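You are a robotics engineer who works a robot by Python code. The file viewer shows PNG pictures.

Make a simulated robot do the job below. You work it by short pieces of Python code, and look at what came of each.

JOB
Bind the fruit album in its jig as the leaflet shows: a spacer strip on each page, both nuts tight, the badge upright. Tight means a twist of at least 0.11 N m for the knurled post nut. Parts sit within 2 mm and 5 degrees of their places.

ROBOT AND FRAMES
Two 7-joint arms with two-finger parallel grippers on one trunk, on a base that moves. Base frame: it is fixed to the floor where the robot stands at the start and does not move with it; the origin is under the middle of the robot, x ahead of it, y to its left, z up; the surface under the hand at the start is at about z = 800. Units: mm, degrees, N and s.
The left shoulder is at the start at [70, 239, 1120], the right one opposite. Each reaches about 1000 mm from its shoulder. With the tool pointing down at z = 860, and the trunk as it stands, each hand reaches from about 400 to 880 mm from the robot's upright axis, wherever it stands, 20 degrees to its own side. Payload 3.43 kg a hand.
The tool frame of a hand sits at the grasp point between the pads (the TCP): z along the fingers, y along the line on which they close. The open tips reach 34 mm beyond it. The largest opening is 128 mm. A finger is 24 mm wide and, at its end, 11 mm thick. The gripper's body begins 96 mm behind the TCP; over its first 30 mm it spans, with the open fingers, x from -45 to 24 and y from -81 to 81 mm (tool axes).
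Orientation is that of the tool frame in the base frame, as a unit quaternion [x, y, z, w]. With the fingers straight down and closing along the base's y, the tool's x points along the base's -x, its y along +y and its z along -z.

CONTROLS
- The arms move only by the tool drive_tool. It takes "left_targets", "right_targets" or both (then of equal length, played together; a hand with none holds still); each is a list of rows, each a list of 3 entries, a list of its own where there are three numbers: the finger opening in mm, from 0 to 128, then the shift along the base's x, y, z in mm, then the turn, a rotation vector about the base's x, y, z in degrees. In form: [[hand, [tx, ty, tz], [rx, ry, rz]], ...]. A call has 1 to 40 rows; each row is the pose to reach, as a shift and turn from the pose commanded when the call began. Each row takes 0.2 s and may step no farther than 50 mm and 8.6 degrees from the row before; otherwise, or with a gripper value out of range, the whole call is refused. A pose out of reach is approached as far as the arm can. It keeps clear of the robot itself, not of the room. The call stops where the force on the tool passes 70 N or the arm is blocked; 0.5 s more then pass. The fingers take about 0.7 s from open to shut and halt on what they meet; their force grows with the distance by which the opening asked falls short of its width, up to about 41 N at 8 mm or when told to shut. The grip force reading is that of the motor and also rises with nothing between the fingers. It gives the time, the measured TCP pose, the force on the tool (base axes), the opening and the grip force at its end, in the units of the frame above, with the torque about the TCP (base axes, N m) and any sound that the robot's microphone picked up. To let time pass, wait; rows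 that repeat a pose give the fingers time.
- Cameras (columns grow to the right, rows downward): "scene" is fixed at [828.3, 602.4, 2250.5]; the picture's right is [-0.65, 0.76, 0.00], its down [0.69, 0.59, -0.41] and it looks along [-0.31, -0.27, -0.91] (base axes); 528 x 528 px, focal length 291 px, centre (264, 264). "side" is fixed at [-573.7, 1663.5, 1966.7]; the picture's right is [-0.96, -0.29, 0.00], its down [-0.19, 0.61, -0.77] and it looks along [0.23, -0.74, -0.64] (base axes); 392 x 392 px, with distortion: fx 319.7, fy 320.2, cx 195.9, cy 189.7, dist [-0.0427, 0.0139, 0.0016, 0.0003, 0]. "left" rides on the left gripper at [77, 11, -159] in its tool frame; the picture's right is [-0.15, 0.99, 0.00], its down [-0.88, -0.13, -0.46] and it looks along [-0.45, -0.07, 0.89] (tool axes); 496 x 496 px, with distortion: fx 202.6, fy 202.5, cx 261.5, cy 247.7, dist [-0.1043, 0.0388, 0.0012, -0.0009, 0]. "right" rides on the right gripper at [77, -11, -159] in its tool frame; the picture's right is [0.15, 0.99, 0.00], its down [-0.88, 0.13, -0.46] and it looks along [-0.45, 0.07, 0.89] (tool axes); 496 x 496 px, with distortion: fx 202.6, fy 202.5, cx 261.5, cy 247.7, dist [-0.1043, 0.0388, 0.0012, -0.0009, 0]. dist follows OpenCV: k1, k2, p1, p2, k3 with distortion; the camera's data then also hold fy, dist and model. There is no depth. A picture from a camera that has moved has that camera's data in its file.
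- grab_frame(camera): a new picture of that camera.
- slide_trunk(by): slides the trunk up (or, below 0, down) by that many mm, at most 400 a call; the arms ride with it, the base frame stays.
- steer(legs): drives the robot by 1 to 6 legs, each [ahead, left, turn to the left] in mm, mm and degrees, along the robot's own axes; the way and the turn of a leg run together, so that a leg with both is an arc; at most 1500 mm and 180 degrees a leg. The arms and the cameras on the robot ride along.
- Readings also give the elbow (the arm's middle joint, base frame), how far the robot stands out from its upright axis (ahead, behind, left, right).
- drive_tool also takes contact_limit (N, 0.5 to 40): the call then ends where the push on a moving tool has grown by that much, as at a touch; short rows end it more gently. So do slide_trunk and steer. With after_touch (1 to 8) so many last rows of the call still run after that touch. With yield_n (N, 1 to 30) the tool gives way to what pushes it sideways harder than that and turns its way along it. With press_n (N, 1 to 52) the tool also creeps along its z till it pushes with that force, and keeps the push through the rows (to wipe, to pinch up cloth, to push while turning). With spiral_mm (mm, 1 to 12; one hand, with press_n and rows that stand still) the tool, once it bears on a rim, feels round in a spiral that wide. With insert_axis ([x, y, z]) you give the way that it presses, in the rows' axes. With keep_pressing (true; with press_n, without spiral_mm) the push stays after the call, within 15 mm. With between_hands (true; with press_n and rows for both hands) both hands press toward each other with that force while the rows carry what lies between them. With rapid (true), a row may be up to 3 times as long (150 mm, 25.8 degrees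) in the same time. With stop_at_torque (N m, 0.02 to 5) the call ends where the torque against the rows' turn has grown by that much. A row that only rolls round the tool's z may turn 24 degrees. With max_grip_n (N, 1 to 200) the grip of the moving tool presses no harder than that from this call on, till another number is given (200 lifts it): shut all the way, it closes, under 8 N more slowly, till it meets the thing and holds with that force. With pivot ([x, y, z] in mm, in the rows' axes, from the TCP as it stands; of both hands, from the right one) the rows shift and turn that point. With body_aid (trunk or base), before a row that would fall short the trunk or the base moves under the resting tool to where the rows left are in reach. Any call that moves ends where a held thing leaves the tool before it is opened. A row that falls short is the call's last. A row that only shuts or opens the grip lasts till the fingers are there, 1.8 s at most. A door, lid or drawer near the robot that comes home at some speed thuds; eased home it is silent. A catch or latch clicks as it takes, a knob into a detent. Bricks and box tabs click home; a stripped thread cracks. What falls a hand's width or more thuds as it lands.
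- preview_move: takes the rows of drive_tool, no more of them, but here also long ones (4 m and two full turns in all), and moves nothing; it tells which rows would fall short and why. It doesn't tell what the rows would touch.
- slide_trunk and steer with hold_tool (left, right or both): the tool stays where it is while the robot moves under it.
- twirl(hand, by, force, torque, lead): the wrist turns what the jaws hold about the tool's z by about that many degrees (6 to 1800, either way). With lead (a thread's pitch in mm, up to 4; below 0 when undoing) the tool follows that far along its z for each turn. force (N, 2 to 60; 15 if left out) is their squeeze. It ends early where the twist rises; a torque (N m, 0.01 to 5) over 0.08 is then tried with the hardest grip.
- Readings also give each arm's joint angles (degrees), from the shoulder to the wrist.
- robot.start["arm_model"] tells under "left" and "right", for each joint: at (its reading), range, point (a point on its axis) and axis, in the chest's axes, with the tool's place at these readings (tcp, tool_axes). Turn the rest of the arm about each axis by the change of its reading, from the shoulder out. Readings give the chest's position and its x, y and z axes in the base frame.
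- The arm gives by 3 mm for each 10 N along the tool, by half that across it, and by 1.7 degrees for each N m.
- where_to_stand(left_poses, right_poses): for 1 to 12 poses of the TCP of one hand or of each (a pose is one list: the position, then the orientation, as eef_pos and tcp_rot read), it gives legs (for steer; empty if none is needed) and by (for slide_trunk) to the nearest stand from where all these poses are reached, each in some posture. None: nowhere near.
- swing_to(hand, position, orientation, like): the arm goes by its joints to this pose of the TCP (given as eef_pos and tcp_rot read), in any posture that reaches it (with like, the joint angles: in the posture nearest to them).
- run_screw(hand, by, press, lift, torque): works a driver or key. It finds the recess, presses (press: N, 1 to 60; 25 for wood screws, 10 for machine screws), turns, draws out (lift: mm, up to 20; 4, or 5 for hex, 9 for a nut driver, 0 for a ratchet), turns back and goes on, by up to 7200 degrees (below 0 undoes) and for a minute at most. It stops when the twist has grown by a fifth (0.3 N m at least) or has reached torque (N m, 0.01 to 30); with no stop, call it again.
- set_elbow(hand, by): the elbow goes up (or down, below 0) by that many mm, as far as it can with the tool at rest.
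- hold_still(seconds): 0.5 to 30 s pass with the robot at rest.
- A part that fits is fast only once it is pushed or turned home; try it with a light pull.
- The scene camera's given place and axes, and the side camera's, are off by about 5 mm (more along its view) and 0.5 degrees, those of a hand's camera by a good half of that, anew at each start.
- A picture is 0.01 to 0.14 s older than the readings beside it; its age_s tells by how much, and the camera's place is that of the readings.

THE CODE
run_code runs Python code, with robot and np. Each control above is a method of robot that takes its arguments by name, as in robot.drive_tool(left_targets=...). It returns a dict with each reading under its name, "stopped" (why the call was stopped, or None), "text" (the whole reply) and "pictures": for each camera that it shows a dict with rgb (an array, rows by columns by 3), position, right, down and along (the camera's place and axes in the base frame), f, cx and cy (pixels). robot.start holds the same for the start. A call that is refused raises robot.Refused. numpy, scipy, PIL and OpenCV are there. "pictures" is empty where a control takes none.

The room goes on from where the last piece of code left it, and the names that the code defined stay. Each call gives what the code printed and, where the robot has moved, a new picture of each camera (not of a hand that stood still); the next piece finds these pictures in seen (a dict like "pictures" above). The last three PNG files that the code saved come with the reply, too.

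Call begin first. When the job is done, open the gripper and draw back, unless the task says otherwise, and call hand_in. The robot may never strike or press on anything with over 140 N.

Request:
begin()

```text
The code runs in /workdir/runs/start0.
time_s: 0.0
left_eef_pos: [522.3, 18.1, 1131.6]
left_tcp_rot: [-0.001, 1.0, 0.001, 0.0]
left_force: [-0.5, -0.3, 0.5]
left_torque: [-0.02, 0.0, 0.01]
left_grip_width: 128.0
left_gripper_force: 0.1
left_joint angles: [102.4, 15.3, -66.3, 97.7, -73.3, 114.3, -91.4]
left_elbow: [477.0, 323.5, 1224.6]
right_eef_pos: [396.3, -340.9, 1111.7]
right_tcp_rot: [0.0, 1.0, 0.001, -0.001]
right_force: [-0.2, 0.7, 0.2]
right_torque: [0.0, 0.01, 0.01]
right_grip_width: 128.2
right_gripper_force: 0.0
right_joint angles: [106.0, 64.2, -65.6, 127.0, -58.8, 115.1, -108.5]
right_elbow: [267.6, -607.4, 1192.3]
trunk travel left (down, up): [-600.0, 340.0]
robot x, y, heading: [1.2, 1.1, 0.3]
stands out: [582.0, 299.0, 396.0, 693.0]
chest position: [5.2, -2.0, 1120.2]
chest axes: [[1.0, 0.0, -0.0037], [0.0, 1.0, 0.0014], [0.0037, -0.0014, 1.0]]
at 0 s; pictures: scene, right, left, side
```

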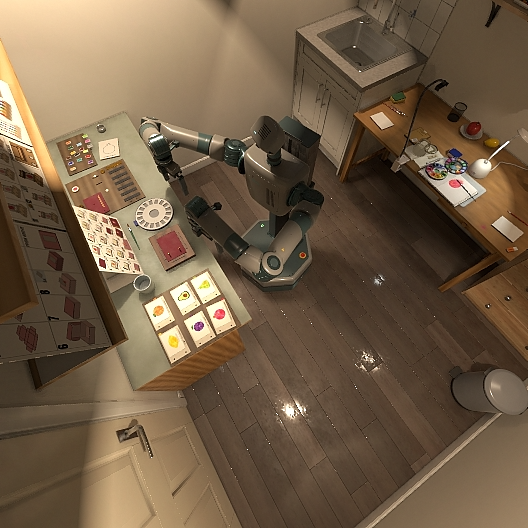

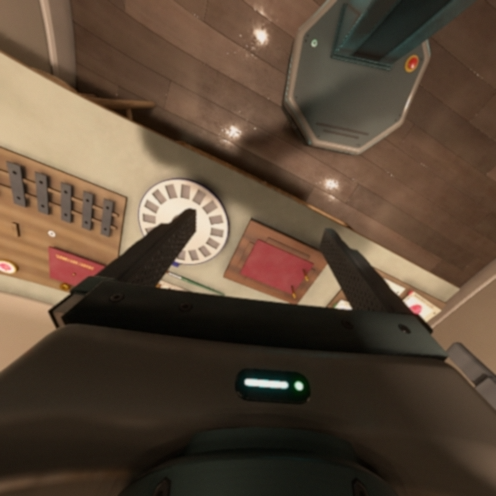

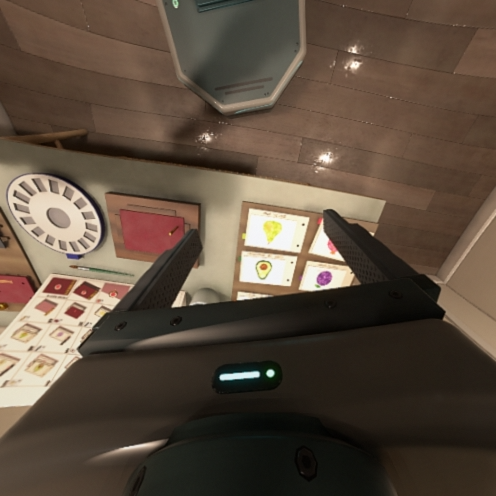

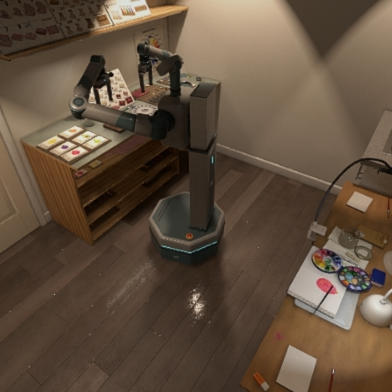

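```python
import cv2, os
from PIL import Image
print(robot.start.keys())
P=robot.start['pictures']
for k,v in P.items():
    print(k,{a:(b if a!='rgb' else b.shape) for a,b in v.items()})
def save(img,name,s=2,box=None):
    if box is not None:
        x0,y0,x1,y1=box; img=img[y0:y1,x0:x1]
    im=cv2.resize(img,None,fx=s,fy=s,interpolation=cv2.INTER_CUBIC)
    Image.fromarray(im).save(name)
save(P['scene']['rgb'],'a.png',4,(30,100,280,400))
save(P['left']['rgb'],'b.png',2)
save(P['right']['rgb'],'c.png',2)
print(robot.start['arm_model'])
```

```text
dict_keys(['stopped', 'text', 'time_s', 'left_eef_pos', 'left_tcp_rot', 'left_force', 'left_torque', 'left_grip_width', 'left_gripper_force', 'left_joint angles', 'left_elbow', 'right_eef_pos', 'right_tcp_rot', 'right_force', 'right_torque', 'right_grip_width', 'right_gripper_force', 'right_joint angles', 'right_elbow', 'trunk travel left (down, up)', 'robot x, y, heading', 'stands out', 'chest position', 'chest axes', 'pictures', 'arm_model'])
scene {'position': array([ 828.3,  602.4, 2250.5]), 'right': array([-0.6491,  0.7607,  0.    ]), 'down': array([ 0.6927,  0.5911, -0.4131]), 'along': array([-0.3143, -0.2682, -0.9107]), 'f': 290.7, 'cx': 264.0, 'cy': 264.0, 'age_s': 0.019, 'rgb': (528, 528, 3)}
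right {'position': array([ 320. , -352.6, 1273.2]), 'right': array([-0.1473,  0.9891,  0.    ]), 'down': array([0.8813, 0.1313, 0.454 ]), 'along': array([ 0.449,  0.067, -0.891]), 'f': 202.6, 'cx': 261.5, 'cy': 247.7, 'fy': 202.5, 'dist': array([-0.1043,  0.0388,  0.0012, -0.0009,  0.    ]), 'model': 'radial', 'age_s': 0.02, 'rgb': (496, 496, 3)}
left {'position': array([ 443.8,   30.4, 1291.2]), 'right': array([1.454e-01, 9.893e-01, 4.000e-04]), 'down': array([ 0.8812, -0.1296,  0.4546]), 'along': array([ 0.4499, -0.0658, -0.8907]), 'f': 202.6, 'cx': 261.5, 'cy': 247.7, 'fy': 202.5, 'dist': array([-0.1043,  0.0388,  0.0012, -0.0009,  0.    ]), 'model': 'radial', 'age_s': 0.041, 'rgb': (496, 496, 3)}
side {'position': array([-573.7, 1663.5, 1966.7]), 'right': array([-0.9562, -0.2927,  0.    ]), 'down': array([-0.1863,  0.6086, -0.7713]), 'along': array([ 0.2258, -0.7375, -0.6365]), 'f': 319.7, 'cx': 195.9, 'cy': 189.7, 'fy': 320.2, 'dist': array([-0.0427,  0.0139,  0.0016,  0.0003,  0.    ]), 'model': 'radial', 'age_s': 0.035, 'rgb': (392, 392, 3)}
{'left': {'at': [102.4, 15.25, -66.31, 97.67, -73.28, 114.35, -91.44], 'range': [[-66.0, 170.0], [-23.0, 147.0], [-147.0, 147.0], [2.0, 144.0], [-164.0, 164.0], [-115.0, 115.0], [-172.0, 172.0]], 'point': [[65.8, 164.8, 0.4], [65.8, 241.0, 0.3], [186.8, 274.8, 27.3], [474.0, 325.0, 104.9], [507.3, 231.6, 158.3], [511.9, 23.3, 253.0], [512.3, 23.2, 198.0]], 'axis': [[0.0, -1.0, 0.0014], [-0.2184, 0.0014, 0.9759], [-0.9415, -0.2633, -0.2103], [0.3031, -0.3889, -0.87], [-0.0203, 0.9101, -0.4139], [0.9997, 0.0252, 0.0064], [-0.0064, 0.0017, 1.0]], 'slides': [False, False, False, False, False, False, False], 'tcp': [513.4, 22.9, 17.0], 'tool_axes': [[-1.0, -0.0001, -0.0064], [-0.0001, 1.0, -0.0017], [0.0064, -0.0017, -1.0]]}, 'right':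 {'at': [106.03, 64.17, -65.62, 127.0, -58.8, 115.15, -108.52], 'range': [[-66.0, 170.0], [-23.0, 147.0], [-147.0, 147.0], [2.0, 144.0], [-164.0, 164.0], [-115.0, 115.0], [-172.0, 172.0]], 'point': [[65.8, -161.7, 0.8], [65.8, -237.9, 0.9], [119.6, -353.5, 16.8], [266.9, -610.4, 74.1], [321.7, -533.6, 135.4], [386.8, -336.9, 232.7], [387.2, -337.0, 177.7]], 'axis': [[0.0, -1.0, 0.0014], [0.2797, -0.0013, -0.9601], [0.4182, -0.9, 0.1231], [-0.6116, -0.1788, 0.7707], [0.2846, 0.8592, 0.4252], [-0.9482, 0.3175, -0.0067], [0.0065, -0.0019, -1.0]], 'slides': [False, False, False, False, False, False, False], 'tcp': [388.3, -337.3, -3.3], 'tool_axes': [[-1.0, -0.0001, -0.0065], [-0.0001, 1.0, -0.0019], [0.0065, -0.0019, -1.0]]}}
at 0 s; pictures: a.png, b.png, c.png
```

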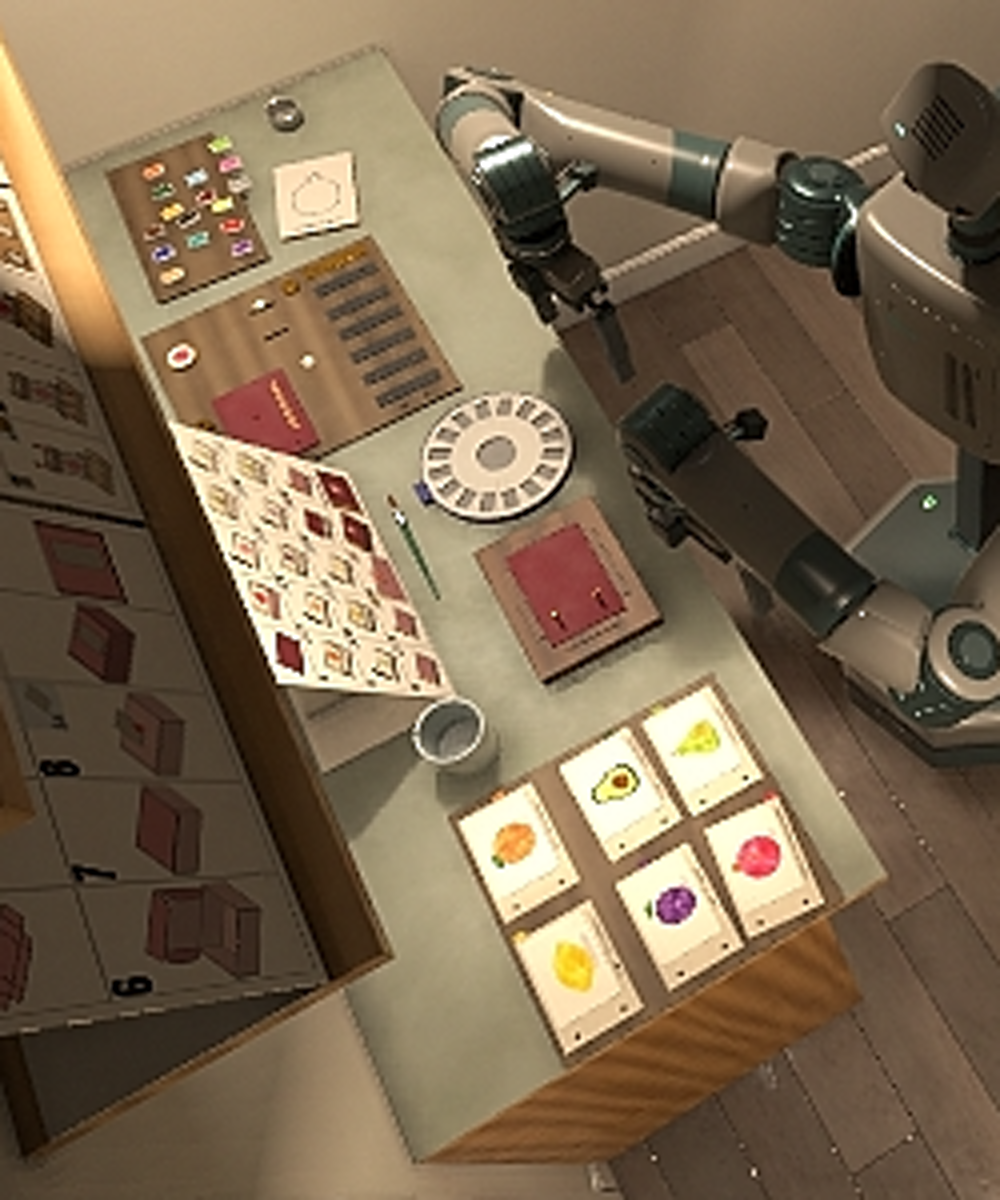

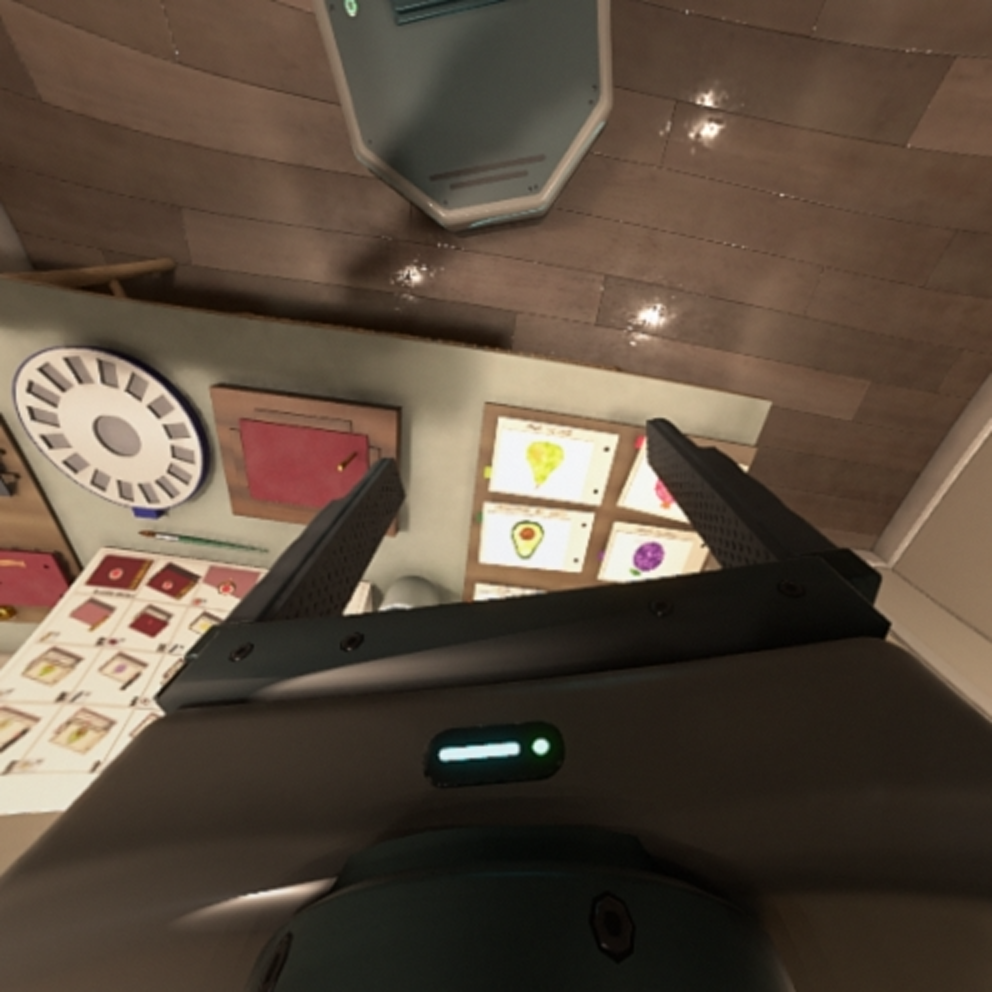

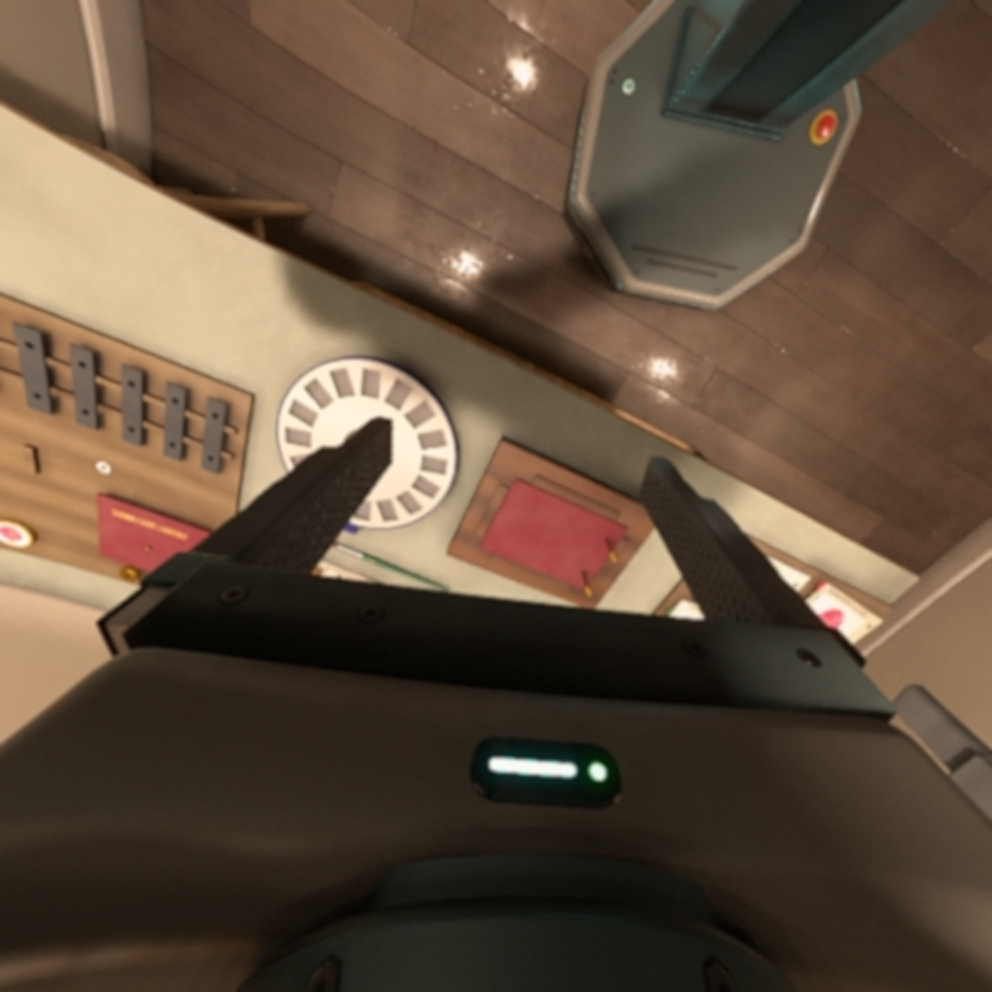

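```python
from scipy.spatial.transform import Rotation as Rot
def camR(c): return np.stack([c['right'],c['down'],c['along']],0)
def proj(c,Pw):
    Pw=np.atleast_2d(np.asarray(Pw,float))
    q=(Pw-c['position'])@camR(c).T
    x=q[:,0]/q[:,2]; y=q[:,1]/q[:,2]
    if 'dist' in c:
        k1,k2,p1,p2,k3=c['dist']; r2=x*x+y*y
        f=1+k1*r2+k2*r2**2+k3*r2**3
        x,y=x*f+2*p1*x*y+p2*(r2+2*x*x), y*f+p1*(r2+2*y*y)+2*p2*x*y
    uv=np.stack([c['f']*x+c['cx'],c.get('fy',c['f'])*y+c['cy']],1)
    uv[q[:,2]<=1]=-1e4
    return uv
def ray(c,uv):
    uv=np.atleast_2d(np.asarray(uv,float))
    xd=(uv[:,0]-c['cx'])/c['f']; yd=(uv[:,1]-c['cy'])/c.get('fy',c['f'])
    x,y=xd.copy(),yd.copy()
    if 'dist' in c:
        k1,k2,p1,p2,k3=c['dist']
        for _ in range(30):
            r2=x*x+y*y; f=1+k1*r2+k2*r2**2+k3*r2**3
            x,y=(xd-(2*p1*x*y+p2*(r2+2*x*x)))/f,(yd-(p1*(r2+2*y*y)+2*p2*x*y))/f
    d=np.stack([x,y,np.ones_like(x)],1)@camR(c)
    return d/np.linalg.norm(d,axis=1,keepdims=True)
def onz(c,uv,z):
    d=ray(c,uv); t=(z-c['position'][2])/d[:,2]
    return c['position']+d*t[:,None]
def tri(obs):
    A=np.zeros((3,3));b=np.zeros(3)
    for c,uv in obs:
        d=ray(c,uv)[0]; M=np.eye(3)-np.outer(d,d); A+=M; b+=M@c['position']
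    p=np.linalg.solve(A,b)
    return p,[np.round(proj(c,p)[0]-uv,1) for c,uv in obs]
def plane_view(c,o,ex,ey,w,h,s):
    # picture centre at o, right=ex, down=ey, s px per mm
    W,H=int(w*s),int(h*s)
    u,v=np.meshgrid((np.arange(W)-W/2)/s,(np.arange(H)-H/2)/s)
    Pw=np.asarray(o,float)+u[...,None]*np.asarray(ex,float)+v[...,None]*np.asarray(ey,float)
    uv=proj(c,Pw.reshape(-1,3)).reshape(H,W,2).astype(np.float32)
    return cv2.remap(c['rgb'],uv[...,0],uv[...,1],cv2.INTER_CUBIC)
def top(c,cx,cy,z,w,h,s,grid=50,name=None):
    # up = +x, left = +y
    im=plane_view(c,[cx,cy,z],[0,-1,0],[-1,0,0],w,h,s).copy()
    H,W=im.shape[:2]
    if grid:
        ov=im.copy()
        for y in np.arange(np.ceil((cy-w/2)/grid)*grid,cy+w/2,grid):
            u=int(round(W/2-(y-cy)*s)); cv2.line(ov,(u,0),(u,H),(0,255,255),1); cv2.putText(im,str(int(y)),(u+2,12),0,0.4,(0,255,255),1);cv2.putText(ov,str(int(y)),(u+2,12),0,0.4,(0,255,255),1)
        for x in np.arange(np.ceil((cx-h/2)/grid)*grid,cx+h/2,grid):
            v=int(round(H/2-(x-cx)*s)); cv2.line(ov,(0,v),(W,v),(0,255,255),1); cv2.putText(im,str(int(x)),(2,v-2),0,0.4,(0,255,255),1);cv2.putText(ov,str(int(x)),(2,v-2),0,0.4,(0,255,255),1)
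        im=cv2.addWeighted(im,0.7,ov,0.3,0)
    if name: Image.fromarray(im).save(name)
    return im
top(P['scene'],600,-250,800,1500,900,0.8,100,'a.png')
top(P['left'],600,-250,800,1500,900,0.8,100,'b.png')
top(P['right'],600,-250,800,1500,900,0.8,100,'c.png')
```

```text
at 0 s; pictures: a.png, b.png, c.png
```

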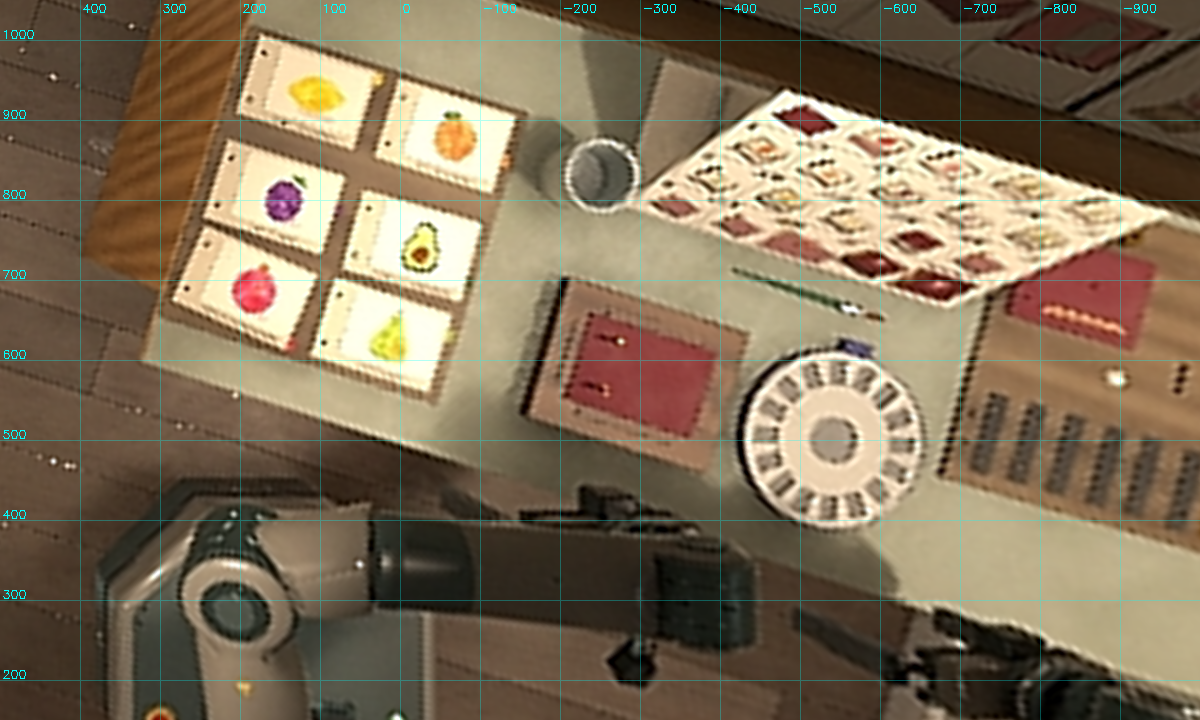

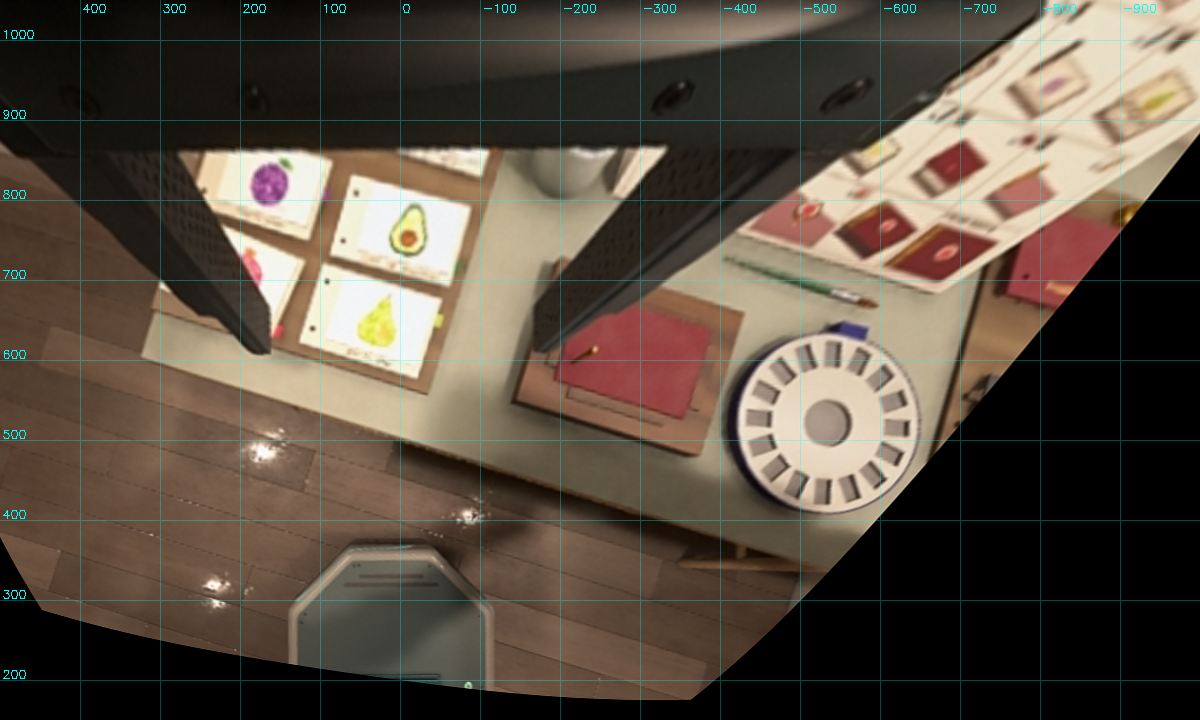

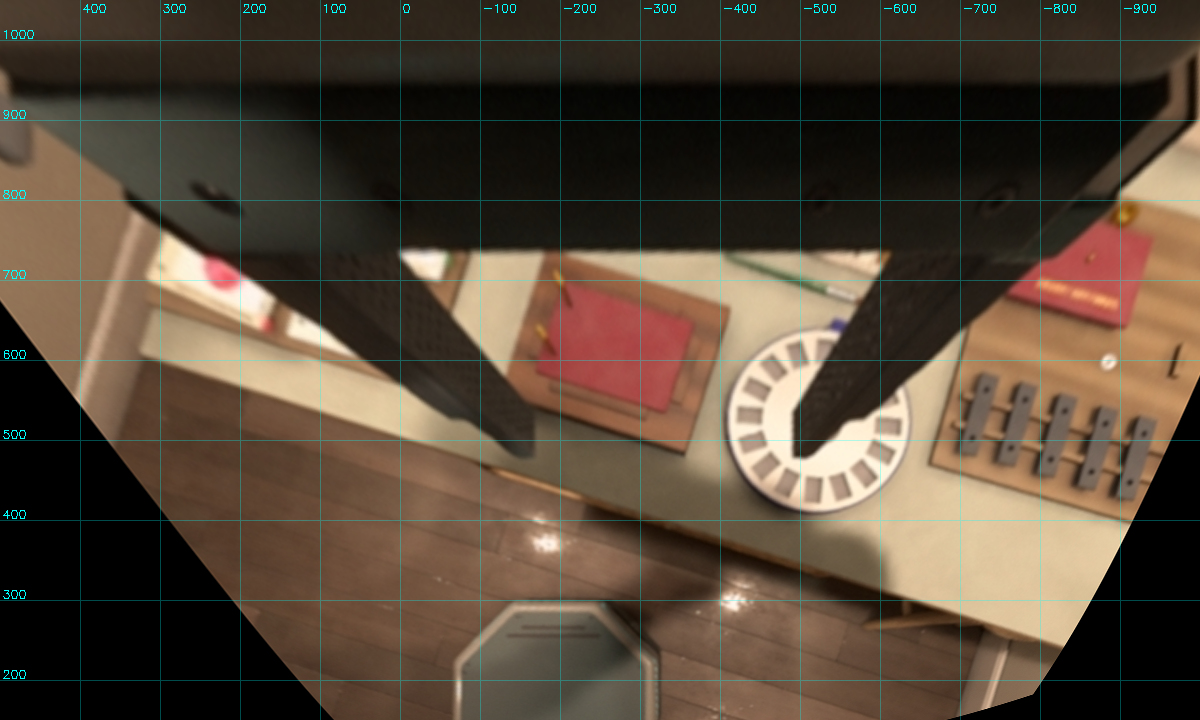

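```python
save(P['side']['rgb'],'a.png',4,(0,0,260,260))
save(P['scene']['rgb'],'b.png',2)
```

```text
at 0 s; pictures: a.png, b.png
```

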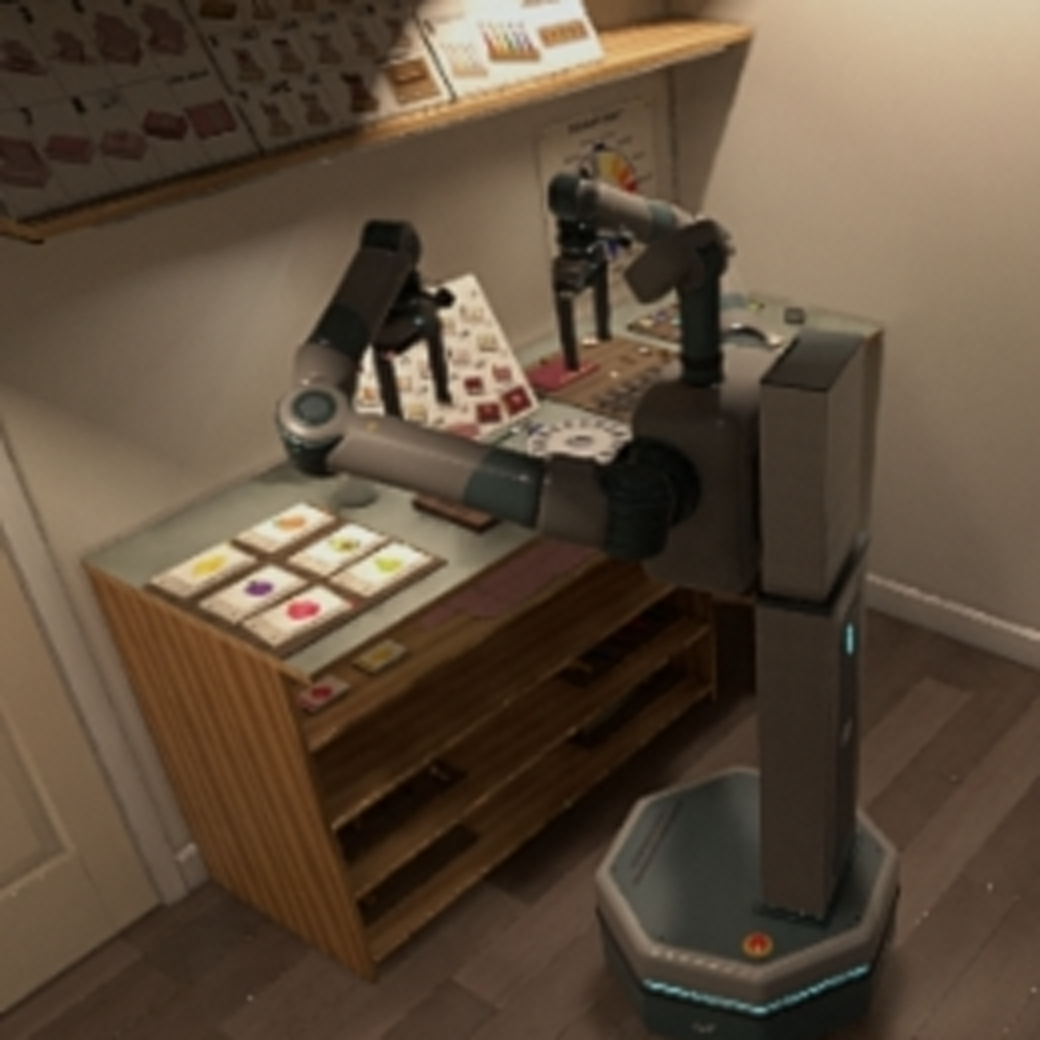

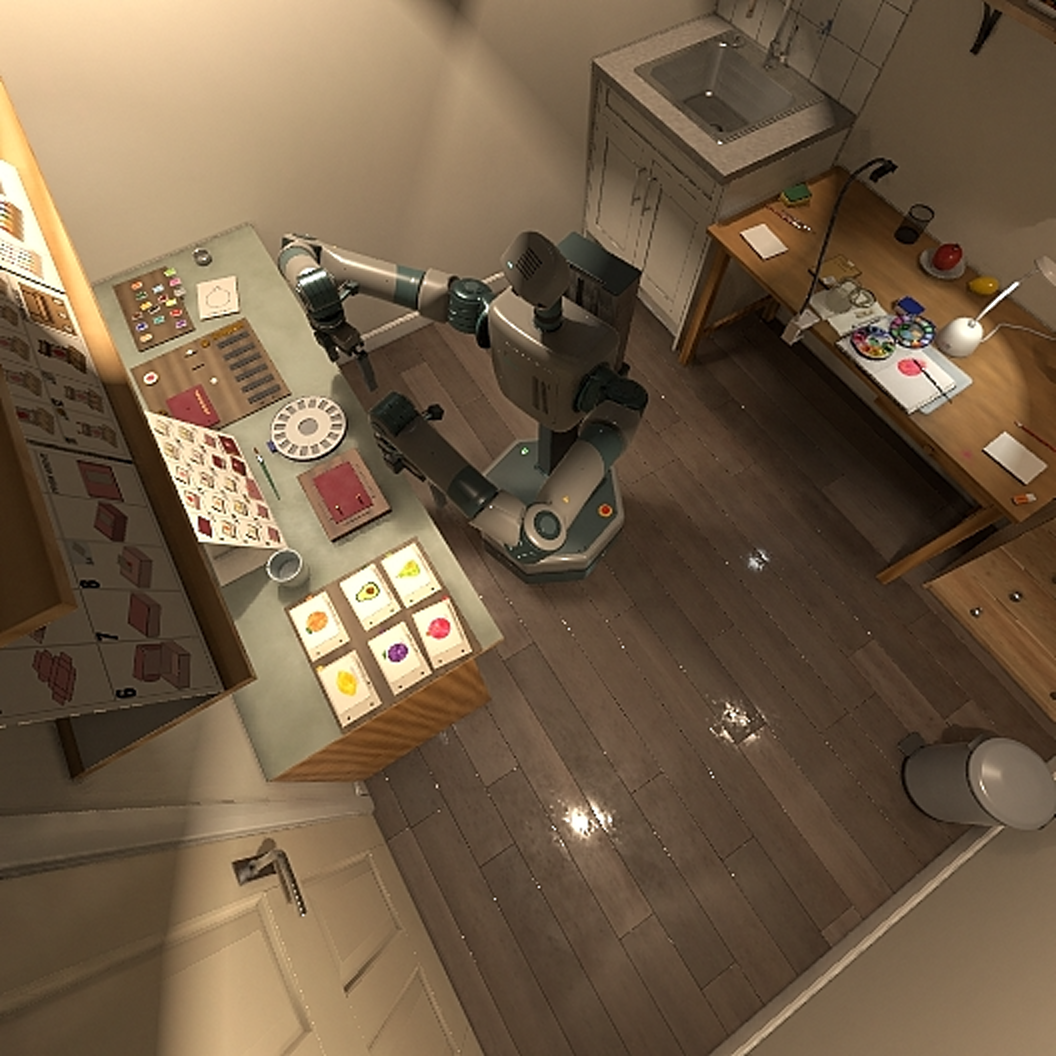

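```python
sc,sd=P['scene'],P['side']
print('shelf corner',tri([(sc,(255/2,678/2)),(sd,(42/4,238/4))]))
print('leaflet TR',tri([(sc,(74,206)),(sd,(471/4,274/4))]))
print('leaflet BR',tri([(sc,(109,215.75)),(sd,(540/4,404/4))]))
print('table corner',tri([(sc,(503/2,640/2)),(sd,(311/4,680/4))]))
print('table back corner',tri([(sc,(271/2,779/2)),(sd,(83/4,558/4))]))
print('table right corner',tri([(sc,(248/2,222/2)),(sd,(884/4,327/4))]))
S={'last':robot.start}
def upd(r):
    S['last']=r
    return r
def pose(h):
    r=S['last']; return np.array(r[h+'_eef_pos'],float),Rot.from_quat(r[h+'_tcp_rot'])
def brief(r,h=None):
    for hh in ([h] if h else ['left','right']):
        print(hh,'pos',r[hh+'_eef_pos'],'q',r[hh+'_tcp_rot'],'F',r[hh+'_force'],'T',r[hh+'_torque'],'w',r[hh+'_grip_width'],'gf',r[hh+'_gripper_force'],'J',r[hh+'_joint angles'])
    print('  stopped:',r['stopped'],'t',r['time_s'])
print(robot.start['left_tcp_rot'],type(robot.start['left_tcp_rot']))
print(robot.start['text'])
```

```text
shelf corner (array([ 969.45844723,  211.08614131, 1406.30152152]), [array([0.1, 0.4]), array([ 0.2, -0.1])])
leaflet TR (array([ 788.73138378, -631.14467851, 1094.05548927]), [array([ 0., -0.]), array([-0.,  0.])])
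leaflet BR (array([ 694.89285031, -702.61451853,  808.23598618]), [array([0.5, 2.6]), array([ 1.2, -1.3])])
table corner (array([606.25482757, 330.8838781 , 793.88973418]), [array([0.2, 0.9]), array([ 0.6, -0.4])])
table back corner (array([1191.02126198,  146.99667363,  812.72153201]), [array([0.1, 1.6]), array([ 1. , -0.4])])
table right corner (array([   81.58884901, -1334.86617383,   816.71000097]), [array([0.4, 2. ]), array([ 0.7, -1.1])])
[-0.001, 1.0, 0.001, 0.0] <class 'list'>
time_s: 0.0
left_eef_pos: [522.3, 18.1, 1131.6]
left_tcp_rot: [-0.001, 1.0, 0.001, 0.0]
left_force: [-0.5, -0.3, 0.5]
left_torque: [-0.02, 0.0, 0.01]
left_grip_width: 128.0
left_gripper_force: 0.1
left_joint angles: [102.4, 15.3, -66.3, 97.7, -73.3, 114.3, -91.4]
left_elbow: [477.0, 323.5, 1224.6]
right_eef_pos: [396.3, -340.9, 1111.7]
right_tcp_rot: [0.0, 1.0, 0.001, -0.001]
right_force: [-0.2, 0.7, 0.2]
right_torque: [0.0, 0.01, 0.01]
right_grip_width: 128.2
right_gripper_force: 0.0
right_joint angles: [106.0, 64.2, -65.6, 127.0, -58.8, 115.1, -108.5]
right_elbow: [267.6, -607.4, 1192.3]
trunk travel left (down, up): [-600.0, 340.0]
robot x, y, heading: [1.2, 1.1, 0.3]
stands out: [582.0, 299.0, 396.0, 693.0]
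chest position: [5.2, -2.0, 1120.2]
chest axes: [[1.0, 0.0, -0.0037], [0.0, 1.0, 0.0014], [0.0037, -0.0014, 1.0]]
at 0 s; pictures: none, as the robot has not moved
```

```python
TH=-17.5
RT=Rot.from_euler('z',TH,degrees=True)
def W(d,l,z): return RT.apply([d,l,z])
def T(p): return RT.inv().apply(p)
R0=Rot.from_quat([0,1,0,0])
def ori(yaw=0,pitch=0,roll=0):
    # yaw about z rel. to the table; pitch>0 tilts the fingers forward (tool -x side); roll>0 tilts the fingers toward left
    return RT*Rot.from_euler('z',yaw,degrees=True)*Rot.from_euler('y',-pitch,degrees=True)*Rot.from_euler('x',roll,degrees=True)*R0
OPEN={'left':128,'right':128}
def rows_to(h,p,R=None,g=None,step=40,astep=7,n=None):
    p0,Rc=pose(h)
    if R is None: R=Rc
    if g is None: g=OPEN[h]
    dp=np.asarray(p,float)-p0; rv=(R*Rc.inv()).as_rotvec(degrees=True)
    if n is None: n=int(max(1,np.ceil(np.linalg.norm(dp)/step),np.ceil(np.linalg.norm(rv)/astep)))
    return [[float(g),list(map(float,dp*(i/n))),list(map(float,rv*(i/n)))] for i in range(1,n+1)]
def show(h):
    r=S['last']; p,R=pose(h)
    e=(RT.inv()*R*R0.inv()).as_euler('ZYX',degrees=True)
    print(h,'DLZ',np.round(T(p),1),'ypr',np.round([e[0],-e[1],e[2]],1),'F',np.round(T(r[h+'_force']),1),'Tq',np.round(T(r[h+'_torque']),2),'w',r[h+'_grip_width'],'gf',r[h+'_gripper_force'],'J',np.round(r[h+'_joint angles']).astype(int).tolist(),'el',np.round(T(r[h+'_elbow'])).astype(int).tolist(),'stop:',r['stopped'])
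def extra(r):
    for ln in r['text'].split('\n'):
        k=ln.split(':')[0]
        if k not in robot.start: print('   >',ln)
def go(h,dlz,R=None,g=None,step=40,astep=7,n=None,quiet=False,**kw):
    if g is not None: OPEN[h]=g
    rows=rows_to(h,W(*dlz),R,g,step,astep,n)
    r=upd(robot.drive_tool(**{h+'_targets':rows},**kw))
    if not quiet or r['stopped']: show(h); extra(r)
    return r
def prev(h,dlz,R=None):
    r=robot.preview_move(**{h+'_targets':rows_to(h,W(*dlz),R)})
    print(r['text'])
r=upd(robot.steer(legs=[[0,0,-17.8],[0,-100,0]]))
print(r['text']); show('left'); show('right')
```

```text
time_s: 3.1
left_eef_pos: [471.6, -238.3, 1133.2]
left_tcp_rot: [0.156, 0.988, 0.002, 0.0]
left_force: [0.2, 0.4, 0.6]
left_torque: [0.02, 0.01, -0.01]
left_grip_width: 128.0
left_gripper_force: 0.0
left_joint angles: [102.4, 15.2, -66.3, 97.6, -73.2, 114.4, -91.4]
left_elbow: [522.8, 62.7, 1222.5]
right_eef_pos: [241.2, -543.3, 1112.6]
right_tcp_rot: [0.156, 0.988, 0.001, 0.0]
right_force: [0.4, 0.1, 0.4]
right_torque: [0.0, 0.01, -0.02]
right_grip_width: 128.2
right_gripper_force: 0.1
right_joint angles: [106.0, 64.2, -65.6, 127.0, -58.8, 115.1, -108.6]
right_elbow: [40.1, -765.5, 1192.9]
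trunk travel left (down, up): [-600.0, 340.0]
robot x, y, heading: [-31.8, -95.7, -18.1]
stands out: [582.0, 299.0, 395.0, 693.0]
chest position: [-28.0, -99.8, 1118.9]
chest axes: [[0.9518, -0.3068, -0.0037], [0.3068, 0.9518, 0.0015], [0.0031, -0.0026, 1.0]]
left DLZ [ 521.4  -85.5 1133.2] ypr [-0.4 -0.   0.2] F [0.1 0.4 0.6] Tq [ 0.02  0.02 -0.01] w 128.0 gf 0.0 J [102, 15, -66, 98, -73, 114, -91] el [480, 217, 1222] stop: None
right DLZ [ 393.4 -445.6 1112.6] ypr [-0.4 -0.   0.1] F [0.4 0.2 0.4] Tq [-0.    0.01 -0.02] w 128.2 gf 0.1 J [106, 64, -66, 127, -59, 115, -109] el [268, -718, 1193] stop: None
at 3 s; pictures: scene, right, left, side
```

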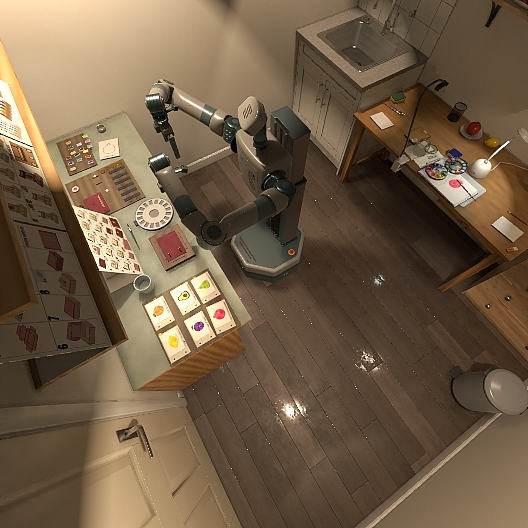

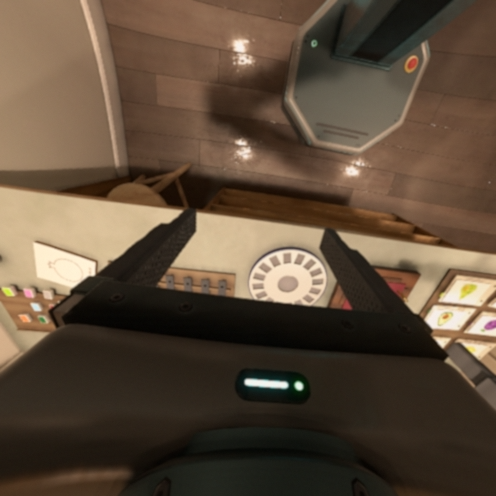

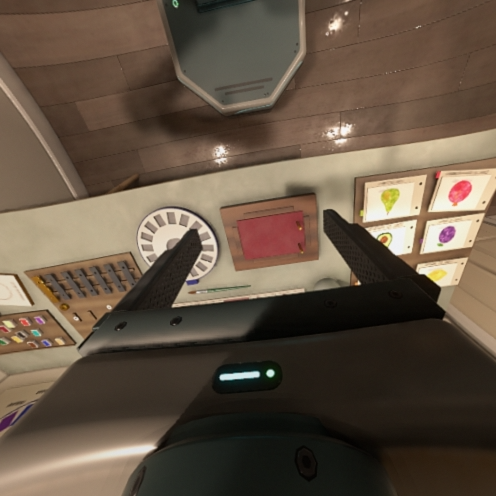

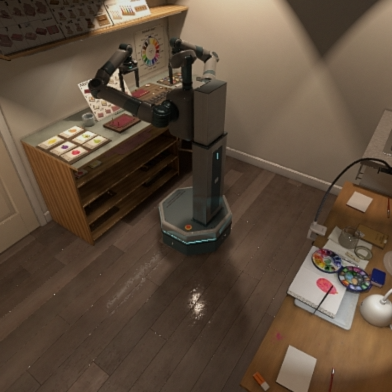

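```python
prev('left',(700,-200,1040),ori(-5,55))
r=go('left',(700,-200,1040),ori(-5,55))
c=r['pictures']['left']; C={'leaf0':c}
save(c['rgb'][::-1,::-1],'a.png',2)
```

```text
every row is in reach
left DLZ [ 699.8 -197.5 1037.4] ypr [-5.  54.8 -0.3] F [0.2 0.7 0.4] Tq [-0.01  0.02  0.01] w 128.0 gf 0.0 J [103, 7, -96, 102, -134, 84, -85] el [491, 159, 1208] stop: None
   > left joints allow a turn about the tool's z of: [120.0, -290.0]
Traceback (most recent call last):
  File "code6", line 4, in <module>
    c=r['pictures']['left']; C={'leaf0':c}
      ~~~~~~~~~~~~~^^^^^^^^
KeyError: 'left'
at 6 s; pictures: scene, left, side
```

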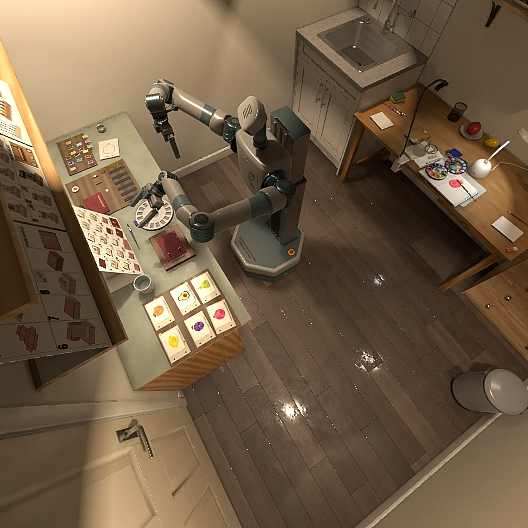

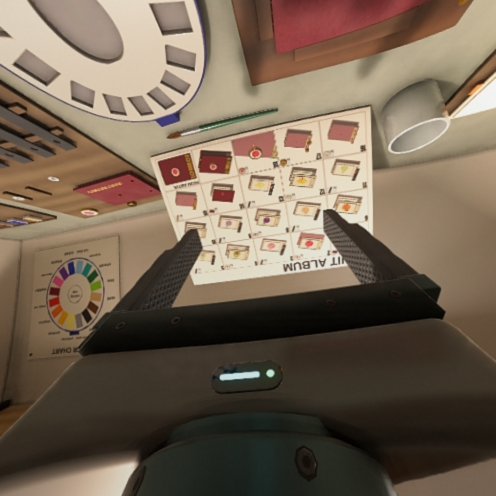

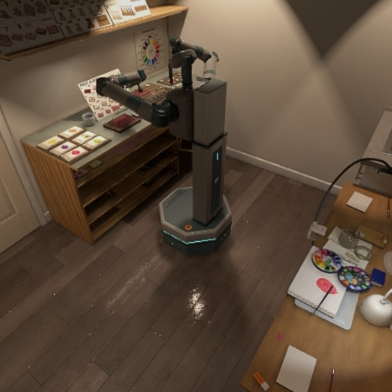

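```python
def grab(cam):
    r=robot.grab_frame(camera=cam)
    return r['pictures'][cam]
c=grab('left'); C={'leaf0':c}
save(c['rgb'],'a.png',4,(130,90,400,300))
sc=seen['scene']
for nm,a,b in [('BL',(371,105),(143.25,274.5)),('BR',(150,157),(109,215.75))]:
    p,e=tri([(c,a),(sc,b)]); print(nm,T(p),e)
p,e=tri([(c,(193,284)),(sd,(471/4,274/4))]);print(T(p),e)
save(seen['side']['rgb'],'b.png',8,(60,50,160,150))
```

```text
BL [838.3807365  -14.23729741 813.73759727] [array([-2.4,  3.4]), array([1. , 0.3])]
BR [ 871.07638426 -462.96422306  797.14812397] [array([-6.2,  6.9]), array([1.8, 3.2])]
[1019.22738396 -438.525052   1061.97849207] [array([ 1.3, -1.1]), array([ 0.3, -0.3])]
at 6 s; pictures: a.png, b.png
```

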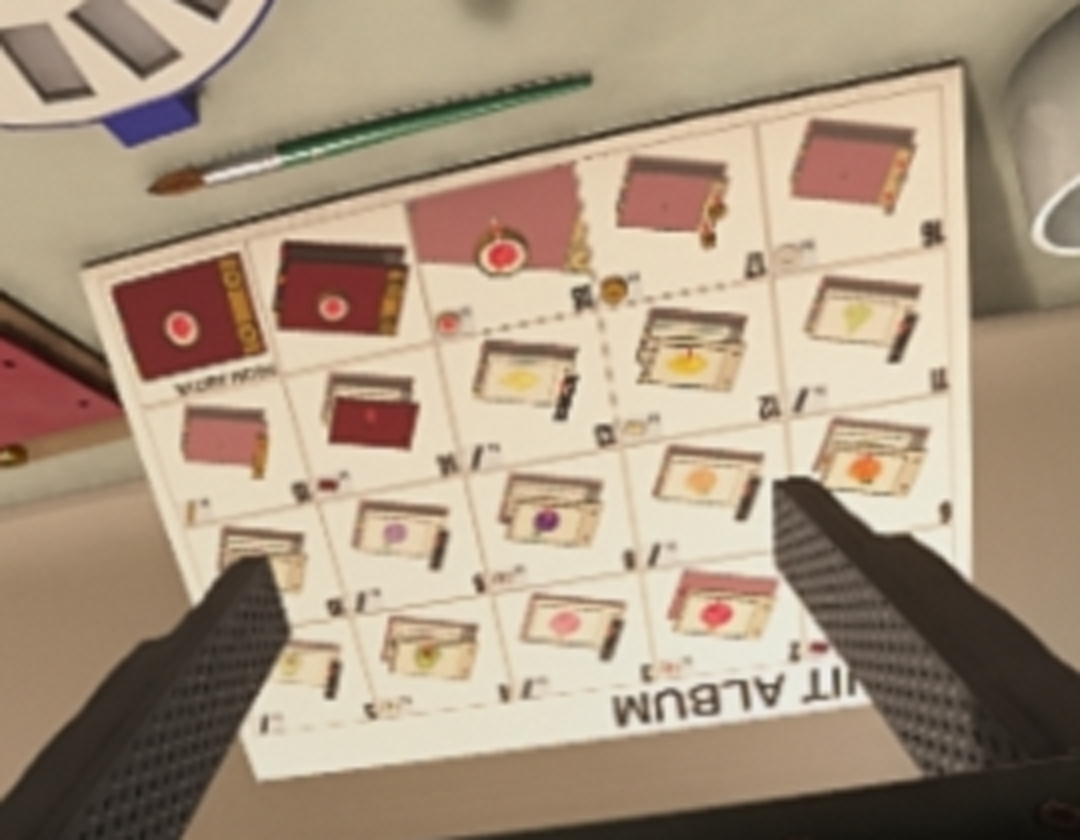

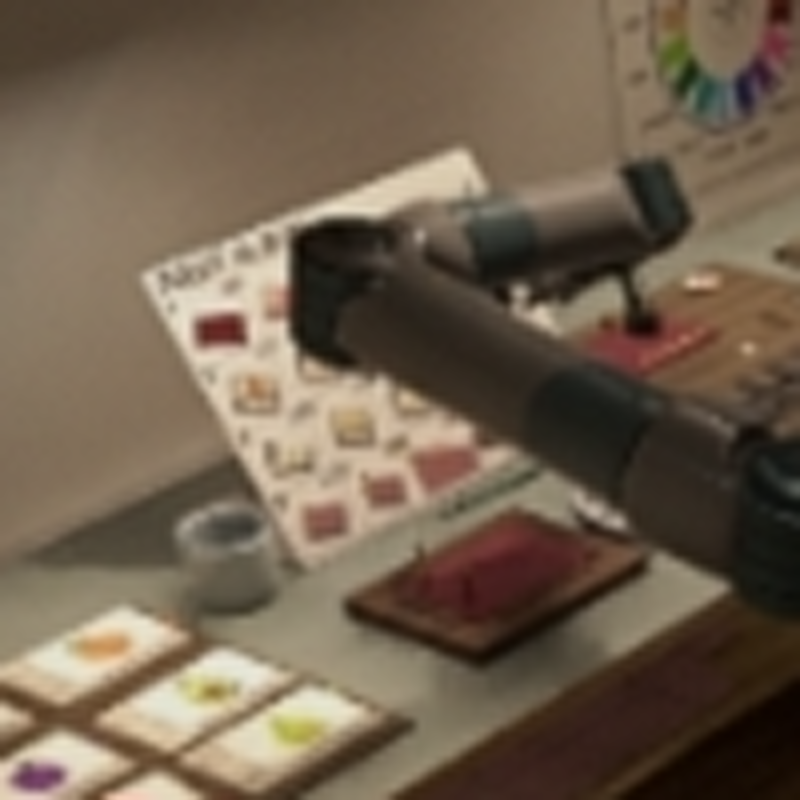

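```python
r=go('left',(600,-150,1080),ori(0,30))
r=upd(robot.steer(legs=[[100,-150,0.5]])); show('left'); print(r['robot x, y, heading'],T(list(r['robot x, y, heading'][:2])+[0]))
prev('left',(900,-250,1035),ori(0,30))
```

```text
left DLZ [ 602.4 -149.7 1082.4] ypr [-0.1 30.2 -0. ] F [ 0.4 -0.1 -0.1] Tq [-0.03 -0.01 -0.02] w 128.0 gf 0.0 J [108, 12, -85, 104, -101, 96, -88] el [476, 192, 1253] stop: None
   > left joints allow a turn about the tool's z of: [80.0, -260.0]
left DLZ [ 701.2 -294.6 1082.8] ypr [ 0.5 30.   0. ] F [-0.1 -0.   0.9] Tq [-0.06 -0.01  0.02] w 128.0 gf 0.2 J [108, 12, -85, 104, -101, 96, -88] el [571, 41, 1257] stop: None
[16.7, -267.1, -17.3] [  96.24559213 -249.71601069    0.        ]
every row is in reach
at 9 s; pictures: scene, right, left, side
```

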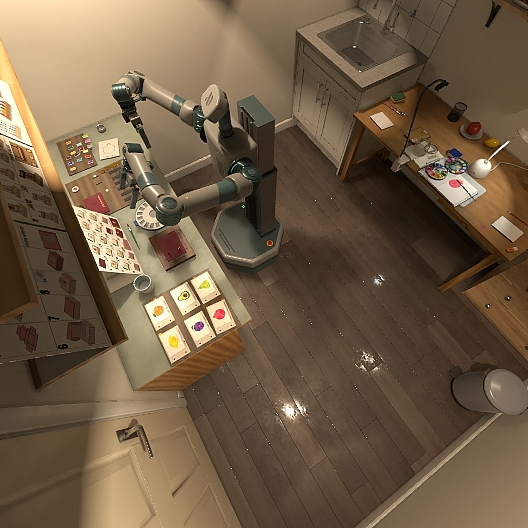

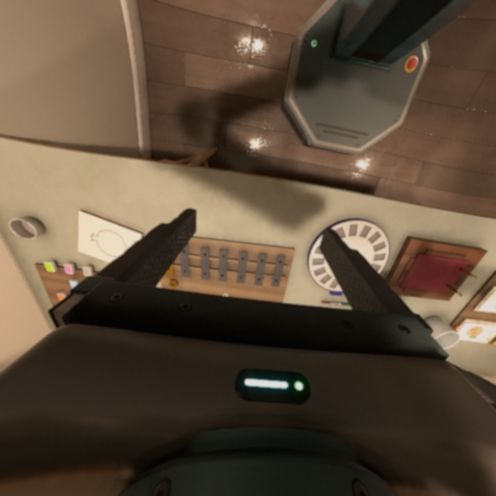

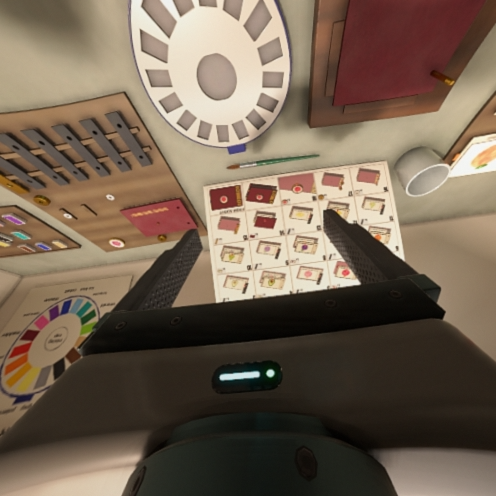

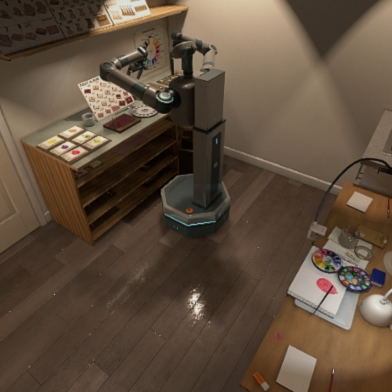

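```python
C['leaf1']=seen['left']
r=go('left',(890,-250,1045),ori(0,30),contact_limit=10)
c=grab('left'); C['leaf2']=c
save(c['rgb'],'a.png',2)
for nm,a,b in [('BL',(371,105),(387.5,161.5)),('BR',(150,157),(203.5,186.5))]:
    p,e=tri([(C['leaf0'],a),(C['leaf1'],b)]); print(nm,T(p),e)
def leafview(c,u0=0,v0=155,w=460,h=340,s=2.5):
    up=W(0.55,0,0.835)
    return plane_view(c,W(850,-240-u0,805)+up*v0,W(0,-1,0),-up,w,h,s)
Image.fromarray(leafview(c)).save('b.png')
```

```text
left DLZ [ 892.5 -247.7 1043.9] ypr [-0.2 29.9  0.2] F [ 0.6 -0.3  0. ] Tq [ 0.    0.   -0.01] w 128.0 gf 0.1 J [102, 11, -89, 72, -107, 82, -118] el [588, 35, 1207] stop: None
   > left joints allow a turn about the tool's z of: [50.0, -320.0]
BL [847.95239056  -3.17581003 801.72846526] [array([0.8, 0.6]), array([-0.7, -0.4])]
BR [ 845.12370201 -425.51359642  806.68027414] [array([0.4, 0.2]), array([-0.2, -0.2])]
at 18 s; pictures: scene, left, side, a.png, b.png
```

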